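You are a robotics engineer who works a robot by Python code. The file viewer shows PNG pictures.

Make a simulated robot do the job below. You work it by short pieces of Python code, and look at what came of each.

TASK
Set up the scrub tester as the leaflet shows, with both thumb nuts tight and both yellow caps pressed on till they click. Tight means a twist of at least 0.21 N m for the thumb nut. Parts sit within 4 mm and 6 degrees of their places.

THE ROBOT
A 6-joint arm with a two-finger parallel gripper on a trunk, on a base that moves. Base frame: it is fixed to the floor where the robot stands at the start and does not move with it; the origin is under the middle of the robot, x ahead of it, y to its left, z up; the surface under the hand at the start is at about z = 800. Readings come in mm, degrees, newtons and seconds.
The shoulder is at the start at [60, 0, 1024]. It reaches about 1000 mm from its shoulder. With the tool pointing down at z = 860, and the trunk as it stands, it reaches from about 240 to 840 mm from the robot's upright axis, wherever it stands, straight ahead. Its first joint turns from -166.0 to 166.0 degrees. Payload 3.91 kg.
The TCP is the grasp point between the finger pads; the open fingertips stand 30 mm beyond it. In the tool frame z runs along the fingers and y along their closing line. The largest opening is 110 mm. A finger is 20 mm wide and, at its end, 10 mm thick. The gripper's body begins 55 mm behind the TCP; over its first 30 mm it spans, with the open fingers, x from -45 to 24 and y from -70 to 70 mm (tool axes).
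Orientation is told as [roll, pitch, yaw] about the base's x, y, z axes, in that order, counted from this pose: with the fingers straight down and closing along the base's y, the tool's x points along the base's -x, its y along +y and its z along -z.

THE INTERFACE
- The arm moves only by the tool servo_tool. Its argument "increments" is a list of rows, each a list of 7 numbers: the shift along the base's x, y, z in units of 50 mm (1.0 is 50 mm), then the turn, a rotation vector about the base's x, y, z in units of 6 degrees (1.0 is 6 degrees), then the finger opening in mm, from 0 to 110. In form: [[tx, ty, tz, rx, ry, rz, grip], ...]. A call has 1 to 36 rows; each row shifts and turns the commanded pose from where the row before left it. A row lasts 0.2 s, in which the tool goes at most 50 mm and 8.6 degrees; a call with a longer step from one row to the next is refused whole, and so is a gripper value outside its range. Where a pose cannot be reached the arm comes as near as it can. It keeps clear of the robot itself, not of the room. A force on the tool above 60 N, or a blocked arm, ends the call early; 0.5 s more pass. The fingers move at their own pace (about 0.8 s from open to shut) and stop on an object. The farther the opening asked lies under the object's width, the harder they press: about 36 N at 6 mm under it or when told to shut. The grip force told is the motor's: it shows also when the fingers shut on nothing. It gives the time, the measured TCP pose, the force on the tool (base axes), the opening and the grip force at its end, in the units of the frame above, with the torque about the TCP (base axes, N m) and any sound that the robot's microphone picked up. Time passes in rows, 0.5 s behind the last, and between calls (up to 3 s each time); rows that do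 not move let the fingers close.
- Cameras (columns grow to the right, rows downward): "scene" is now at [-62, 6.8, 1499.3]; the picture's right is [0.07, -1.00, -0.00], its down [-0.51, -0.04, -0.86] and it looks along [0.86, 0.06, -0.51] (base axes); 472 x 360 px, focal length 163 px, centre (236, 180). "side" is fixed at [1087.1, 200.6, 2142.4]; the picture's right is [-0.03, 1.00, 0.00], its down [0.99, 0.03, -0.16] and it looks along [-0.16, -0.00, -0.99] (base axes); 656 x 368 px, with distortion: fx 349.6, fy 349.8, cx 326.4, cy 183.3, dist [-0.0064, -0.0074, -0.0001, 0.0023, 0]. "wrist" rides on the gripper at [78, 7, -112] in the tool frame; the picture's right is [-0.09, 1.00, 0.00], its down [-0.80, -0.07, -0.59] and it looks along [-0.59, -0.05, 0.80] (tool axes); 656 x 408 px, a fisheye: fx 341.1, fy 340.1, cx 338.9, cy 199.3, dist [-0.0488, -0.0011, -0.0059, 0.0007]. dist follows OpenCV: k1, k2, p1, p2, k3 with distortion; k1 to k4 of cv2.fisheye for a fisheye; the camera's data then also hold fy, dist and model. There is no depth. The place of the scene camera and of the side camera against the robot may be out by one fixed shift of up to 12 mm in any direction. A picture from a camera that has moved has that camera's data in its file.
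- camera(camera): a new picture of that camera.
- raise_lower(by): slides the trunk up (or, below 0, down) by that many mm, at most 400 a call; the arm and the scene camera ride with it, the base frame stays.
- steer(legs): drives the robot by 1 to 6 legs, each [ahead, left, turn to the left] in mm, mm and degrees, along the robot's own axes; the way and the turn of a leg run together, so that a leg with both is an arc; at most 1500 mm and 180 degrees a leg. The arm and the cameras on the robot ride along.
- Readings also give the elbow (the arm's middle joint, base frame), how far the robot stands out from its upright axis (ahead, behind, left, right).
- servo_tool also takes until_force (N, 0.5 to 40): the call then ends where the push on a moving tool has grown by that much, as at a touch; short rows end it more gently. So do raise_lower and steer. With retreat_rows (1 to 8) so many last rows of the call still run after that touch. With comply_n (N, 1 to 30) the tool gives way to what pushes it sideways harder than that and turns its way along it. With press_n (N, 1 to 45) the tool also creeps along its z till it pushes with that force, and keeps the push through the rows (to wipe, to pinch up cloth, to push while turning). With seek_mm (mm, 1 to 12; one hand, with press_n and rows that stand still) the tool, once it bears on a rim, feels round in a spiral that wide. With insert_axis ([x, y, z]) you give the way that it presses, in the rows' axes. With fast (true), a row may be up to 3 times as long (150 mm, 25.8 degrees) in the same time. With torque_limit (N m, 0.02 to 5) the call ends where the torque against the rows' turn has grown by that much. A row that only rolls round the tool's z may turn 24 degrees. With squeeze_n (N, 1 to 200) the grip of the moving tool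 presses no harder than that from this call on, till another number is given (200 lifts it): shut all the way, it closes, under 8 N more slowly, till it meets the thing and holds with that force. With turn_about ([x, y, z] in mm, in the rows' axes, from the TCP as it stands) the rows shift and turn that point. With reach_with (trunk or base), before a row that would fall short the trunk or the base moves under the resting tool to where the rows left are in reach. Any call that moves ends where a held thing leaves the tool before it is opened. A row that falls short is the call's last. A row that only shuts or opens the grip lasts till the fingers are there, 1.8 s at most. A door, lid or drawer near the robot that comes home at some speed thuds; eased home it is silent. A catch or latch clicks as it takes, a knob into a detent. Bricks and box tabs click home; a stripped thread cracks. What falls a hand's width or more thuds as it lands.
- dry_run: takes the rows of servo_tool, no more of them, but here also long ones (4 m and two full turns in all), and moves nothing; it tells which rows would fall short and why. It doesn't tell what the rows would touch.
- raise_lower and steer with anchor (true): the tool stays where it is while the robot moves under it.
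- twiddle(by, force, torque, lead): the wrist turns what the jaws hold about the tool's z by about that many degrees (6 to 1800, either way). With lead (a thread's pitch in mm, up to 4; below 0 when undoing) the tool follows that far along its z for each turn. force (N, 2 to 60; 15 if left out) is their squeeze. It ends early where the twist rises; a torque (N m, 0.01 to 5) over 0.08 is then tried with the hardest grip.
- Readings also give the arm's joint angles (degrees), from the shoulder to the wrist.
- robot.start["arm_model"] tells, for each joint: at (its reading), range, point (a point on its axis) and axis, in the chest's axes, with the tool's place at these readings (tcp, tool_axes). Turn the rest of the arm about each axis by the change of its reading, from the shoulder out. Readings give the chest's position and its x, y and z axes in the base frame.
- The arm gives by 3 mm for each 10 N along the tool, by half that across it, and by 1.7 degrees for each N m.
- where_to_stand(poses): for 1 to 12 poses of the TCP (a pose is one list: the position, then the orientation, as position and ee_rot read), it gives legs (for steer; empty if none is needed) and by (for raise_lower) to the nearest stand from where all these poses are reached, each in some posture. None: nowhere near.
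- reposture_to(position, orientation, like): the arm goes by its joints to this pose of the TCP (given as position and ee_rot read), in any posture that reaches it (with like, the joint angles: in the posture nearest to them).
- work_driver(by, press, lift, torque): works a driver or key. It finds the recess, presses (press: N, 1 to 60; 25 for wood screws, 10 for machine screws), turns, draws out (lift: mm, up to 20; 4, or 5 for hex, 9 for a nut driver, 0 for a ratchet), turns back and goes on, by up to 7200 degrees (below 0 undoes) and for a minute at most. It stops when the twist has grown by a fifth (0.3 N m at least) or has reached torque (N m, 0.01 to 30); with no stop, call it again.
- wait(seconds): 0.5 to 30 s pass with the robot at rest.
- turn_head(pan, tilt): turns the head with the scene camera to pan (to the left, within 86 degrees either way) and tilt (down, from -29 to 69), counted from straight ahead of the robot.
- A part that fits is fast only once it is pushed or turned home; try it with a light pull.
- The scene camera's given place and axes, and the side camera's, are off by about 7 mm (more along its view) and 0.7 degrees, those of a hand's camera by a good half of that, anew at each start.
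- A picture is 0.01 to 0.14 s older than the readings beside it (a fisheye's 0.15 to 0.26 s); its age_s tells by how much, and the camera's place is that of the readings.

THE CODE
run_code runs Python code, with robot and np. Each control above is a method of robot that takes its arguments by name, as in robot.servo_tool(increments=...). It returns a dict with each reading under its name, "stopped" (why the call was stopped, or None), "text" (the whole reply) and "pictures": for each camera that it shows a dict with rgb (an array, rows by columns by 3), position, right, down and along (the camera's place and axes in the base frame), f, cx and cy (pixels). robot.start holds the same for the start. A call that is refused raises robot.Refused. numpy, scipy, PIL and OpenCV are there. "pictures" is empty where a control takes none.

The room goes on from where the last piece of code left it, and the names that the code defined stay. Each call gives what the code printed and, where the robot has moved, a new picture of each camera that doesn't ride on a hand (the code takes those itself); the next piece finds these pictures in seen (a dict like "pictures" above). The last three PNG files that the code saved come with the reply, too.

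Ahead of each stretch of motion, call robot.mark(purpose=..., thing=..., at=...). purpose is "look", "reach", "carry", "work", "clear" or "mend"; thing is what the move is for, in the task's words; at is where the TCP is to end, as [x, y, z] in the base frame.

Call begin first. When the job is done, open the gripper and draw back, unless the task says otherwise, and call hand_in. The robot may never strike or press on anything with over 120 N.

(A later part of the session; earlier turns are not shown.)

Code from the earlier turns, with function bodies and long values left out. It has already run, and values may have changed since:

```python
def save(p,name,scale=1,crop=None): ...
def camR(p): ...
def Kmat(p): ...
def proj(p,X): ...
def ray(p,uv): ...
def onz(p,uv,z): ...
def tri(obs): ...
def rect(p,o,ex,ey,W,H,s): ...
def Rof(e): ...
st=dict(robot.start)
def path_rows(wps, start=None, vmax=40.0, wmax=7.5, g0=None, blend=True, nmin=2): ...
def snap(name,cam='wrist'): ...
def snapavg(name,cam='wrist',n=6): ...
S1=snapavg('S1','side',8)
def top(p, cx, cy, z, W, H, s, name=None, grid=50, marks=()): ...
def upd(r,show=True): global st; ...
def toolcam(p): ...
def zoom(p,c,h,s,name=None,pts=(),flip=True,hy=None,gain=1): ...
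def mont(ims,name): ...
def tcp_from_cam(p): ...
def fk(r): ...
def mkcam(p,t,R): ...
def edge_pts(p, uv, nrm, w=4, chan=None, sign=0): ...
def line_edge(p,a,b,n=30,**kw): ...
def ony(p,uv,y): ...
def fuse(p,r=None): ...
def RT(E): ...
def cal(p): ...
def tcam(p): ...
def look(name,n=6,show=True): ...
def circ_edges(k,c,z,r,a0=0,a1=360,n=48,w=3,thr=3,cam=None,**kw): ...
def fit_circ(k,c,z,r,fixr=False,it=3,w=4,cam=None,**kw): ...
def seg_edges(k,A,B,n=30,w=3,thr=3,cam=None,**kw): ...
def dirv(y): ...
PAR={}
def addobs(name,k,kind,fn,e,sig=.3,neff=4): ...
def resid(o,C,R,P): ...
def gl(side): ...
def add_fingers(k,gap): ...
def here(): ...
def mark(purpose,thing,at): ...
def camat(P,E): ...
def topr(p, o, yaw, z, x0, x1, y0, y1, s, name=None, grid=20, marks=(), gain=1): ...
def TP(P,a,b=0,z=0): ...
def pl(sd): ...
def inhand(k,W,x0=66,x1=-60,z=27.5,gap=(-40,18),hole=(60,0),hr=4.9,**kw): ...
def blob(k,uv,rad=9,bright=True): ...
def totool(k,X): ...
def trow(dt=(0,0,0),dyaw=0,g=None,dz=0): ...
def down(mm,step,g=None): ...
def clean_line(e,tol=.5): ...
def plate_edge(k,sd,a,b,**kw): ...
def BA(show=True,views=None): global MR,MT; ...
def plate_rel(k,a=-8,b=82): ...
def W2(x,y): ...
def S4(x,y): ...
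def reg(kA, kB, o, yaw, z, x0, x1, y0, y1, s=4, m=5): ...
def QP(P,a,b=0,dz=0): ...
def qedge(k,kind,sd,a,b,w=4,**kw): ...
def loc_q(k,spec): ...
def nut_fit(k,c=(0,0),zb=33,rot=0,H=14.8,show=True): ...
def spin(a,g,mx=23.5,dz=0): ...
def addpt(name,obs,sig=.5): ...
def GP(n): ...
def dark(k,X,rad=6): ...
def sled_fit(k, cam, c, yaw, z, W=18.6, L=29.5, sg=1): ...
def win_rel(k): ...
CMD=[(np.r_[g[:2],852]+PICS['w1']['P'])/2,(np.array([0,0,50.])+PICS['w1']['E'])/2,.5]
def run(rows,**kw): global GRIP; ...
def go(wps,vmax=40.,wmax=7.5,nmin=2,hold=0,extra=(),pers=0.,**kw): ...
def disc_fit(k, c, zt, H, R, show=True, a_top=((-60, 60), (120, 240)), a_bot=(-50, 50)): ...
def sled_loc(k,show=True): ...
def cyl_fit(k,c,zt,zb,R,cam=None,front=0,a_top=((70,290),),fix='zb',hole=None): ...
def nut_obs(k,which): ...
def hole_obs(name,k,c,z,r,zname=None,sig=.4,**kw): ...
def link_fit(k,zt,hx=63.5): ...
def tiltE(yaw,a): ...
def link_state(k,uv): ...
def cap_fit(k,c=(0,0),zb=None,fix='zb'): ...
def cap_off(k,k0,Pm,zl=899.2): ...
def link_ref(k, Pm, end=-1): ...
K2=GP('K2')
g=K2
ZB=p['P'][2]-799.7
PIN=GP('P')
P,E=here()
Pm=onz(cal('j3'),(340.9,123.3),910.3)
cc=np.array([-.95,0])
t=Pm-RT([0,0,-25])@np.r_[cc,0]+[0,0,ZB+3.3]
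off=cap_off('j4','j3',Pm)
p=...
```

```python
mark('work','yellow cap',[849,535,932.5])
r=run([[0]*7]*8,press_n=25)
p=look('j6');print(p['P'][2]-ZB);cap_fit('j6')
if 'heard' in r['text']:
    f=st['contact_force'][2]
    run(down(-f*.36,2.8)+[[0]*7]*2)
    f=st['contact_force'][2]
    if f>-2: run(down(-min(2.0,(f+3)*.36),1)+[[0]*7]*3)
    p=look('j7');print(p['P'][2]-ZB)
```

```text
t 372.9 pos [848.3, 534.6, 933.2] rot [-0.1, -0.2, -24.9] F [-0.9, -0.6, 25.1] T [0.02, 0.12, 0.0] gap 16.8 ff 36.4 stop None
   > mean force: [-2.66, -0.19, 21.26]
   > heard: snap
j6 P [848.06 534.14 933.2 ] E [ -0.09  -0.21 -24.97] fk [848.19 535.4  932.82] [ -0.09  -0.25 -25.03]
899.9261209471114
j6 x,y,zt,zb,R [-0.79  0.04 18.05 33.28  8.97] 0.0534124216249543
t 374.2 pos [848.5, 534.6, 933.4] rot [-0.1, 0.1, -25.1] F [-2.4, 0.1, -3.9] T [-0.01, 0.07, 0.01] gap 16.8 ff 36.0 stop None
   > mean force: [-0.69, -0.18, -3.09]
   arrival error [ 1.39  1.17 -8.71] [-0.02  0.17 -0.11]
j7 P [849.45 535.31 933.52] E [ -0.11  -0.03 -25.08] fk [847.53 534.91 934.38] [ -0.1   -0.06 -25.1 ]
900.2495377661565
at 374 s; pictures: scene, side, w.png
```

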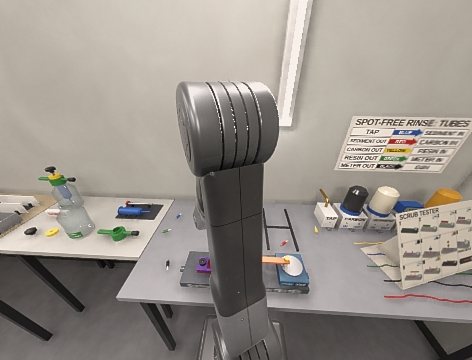

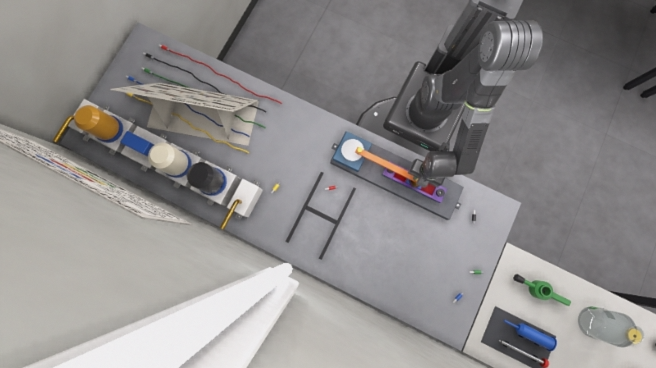

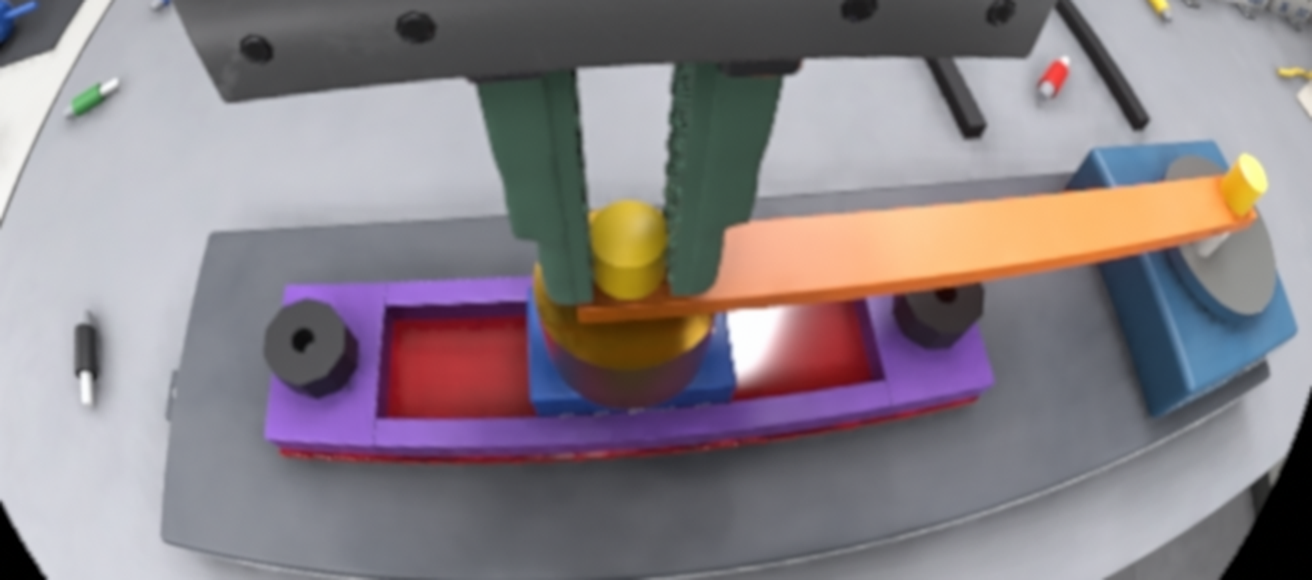

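```python
P,E=here();t=np.array([880,520,1080.])
mark('clear','yellow cap',t)
run([[0,0,-.018,0,0,0,26],[0,0,0,0,0,0,34]])
P,E=here();CMD[:]=[P,E,1.]
go([(P+[0,0,45],[0,0,-25],75),(t,[0,0,-25],110)],hold=1)
p=look('end')
S=snapavg('Sx','side',8)
mont([topr(cal(p),TP(PAR,0),PAR['tyaw']-90,z,-80,80,-260,300,1.5) for z in (849,915)],'z.png')
df=np.abs(S['rgb'].astype(float)-S1['rgb']).clip(0,85)*3
mont([zoom(S1,(330,190),200,2,flip=False,hy=150),zoom(S,(330,190),200,2,flip=False,hy=150)],'z2.png')
for nm,a in [('cap sled',100),('cap crank',-135)]:
    c,r_,e,m=fit_circ('end',TP(PAR,a),915,9,thr=1);d,n=dirv(PAR['tyaw']);v=np.r_[c,0]-TP(PAR,0);print(nm,v@d,v@n,r_)
for w_,a in [(1,0),(2,200)]:
    c,r_,e,m=fit_circ('end',TP(PAR,a),867.5,4,thr=.7,fixr=True);v=np.r_[c,0]-TP(PAR,0);print('nut',w_,v@d,v@n)
```

```text
t 375.6 pos [848.8, 533.8, 933.8] rot [0.0, 0.2, -25.0] F [-0.4, -0.2, -0.2] T [-0.04, 0.0, 0.04] gap 34.0 ff 0.2 stop None
   arrival error [ 0.36 -1.35 -3.11] [ 0.18  0.28 -0.  ]
t 377.3 pos [879.0, 520.7, 1079.3] rot [0.2, -0.1, -25.1] F [-0.7, -0.4, 0.2] T [-0.01, 0.0, -0.05] gap 109.7 ff 0.1 stop None
   arrival error [-0.74  0.28 -0.16] [ 0.25 -0.09 -0.07]
end P [ 879.26  520.28 1079.84] E [  0.25  -0.09 -25.07] fk [ 877.88  521.15 1080.89] [  0.25  -0.24 -25.05]
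cap sled 100.64895896925592 -1.8803190200471784 9.189089679909829
cap crank -135.33042690411702 -0.18397565897725943 9.405824494239873
nut 1 -3.9371831786402502 2.334404867824537
nut 2 200.0318967625136 -0.07764004553478587
at 377 s; pictures: scene, side, w.png, z.png, z2.png
```

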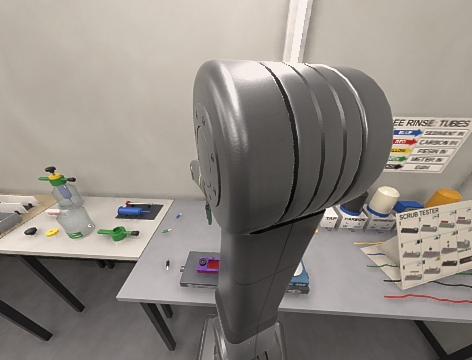

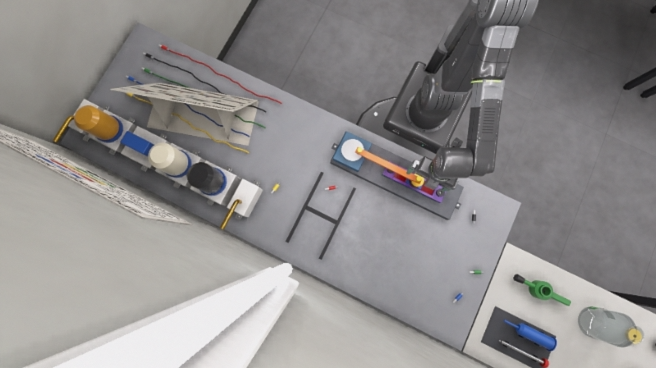

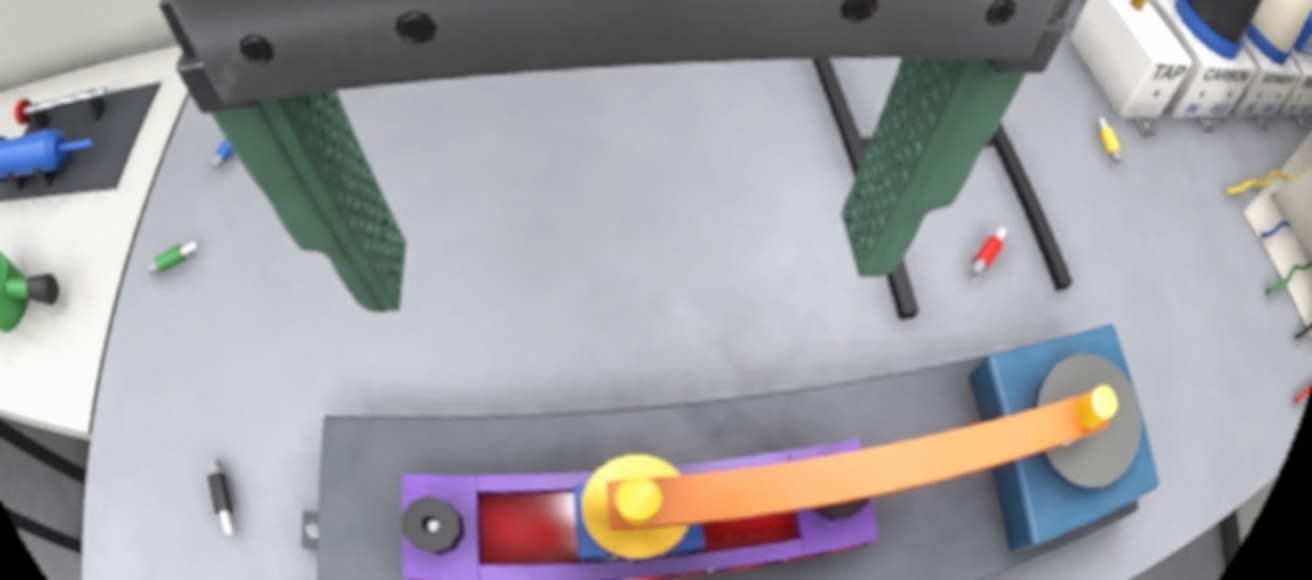

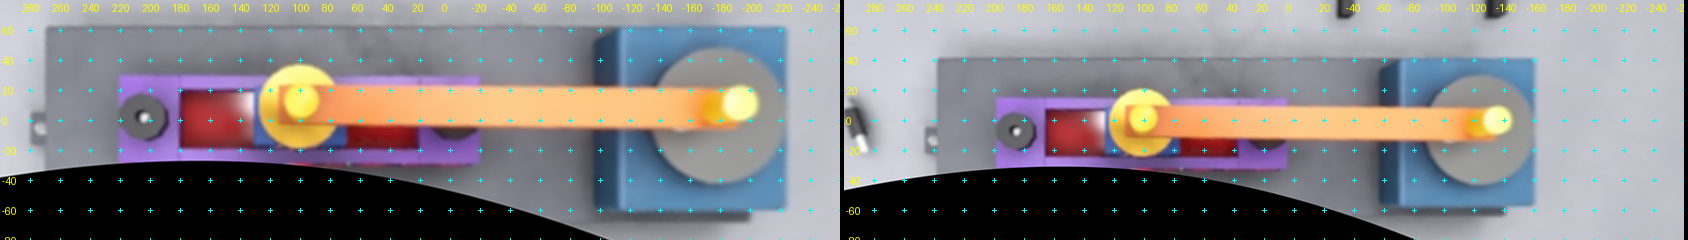

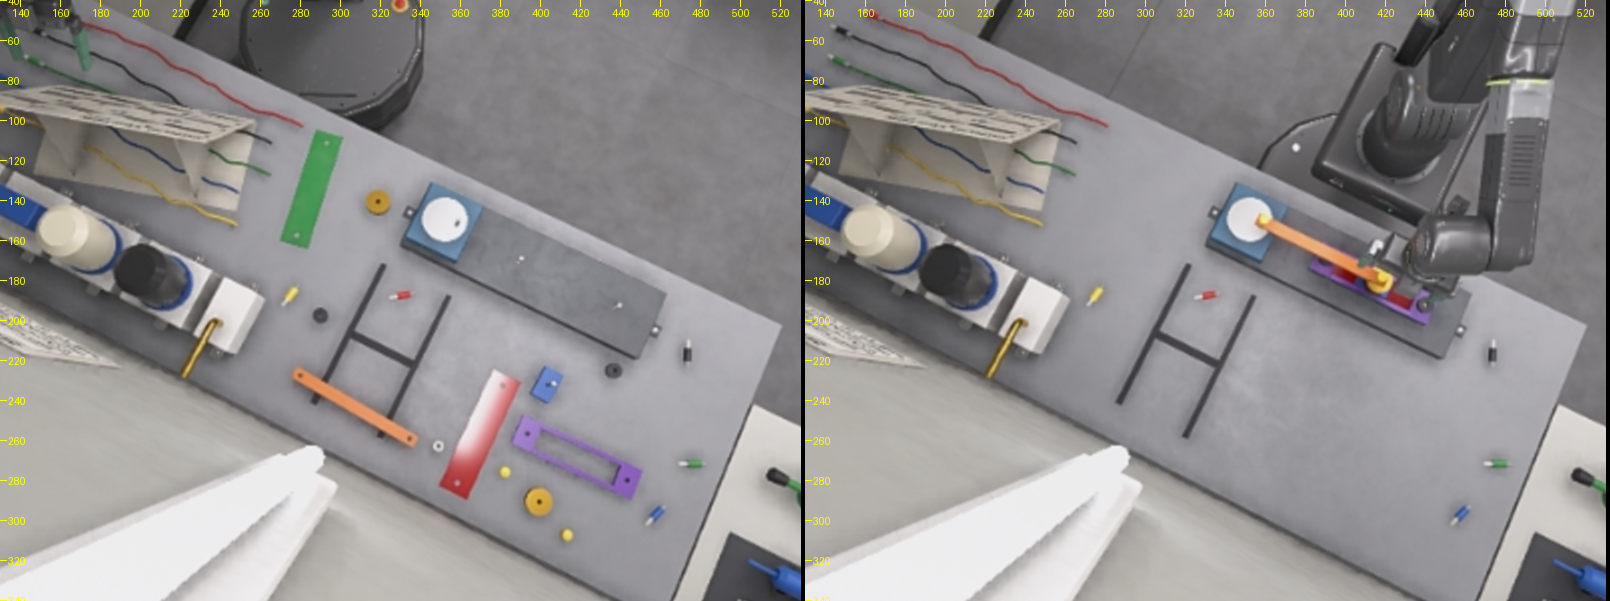

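Request:
hand_in()

```text
Handed in.
```

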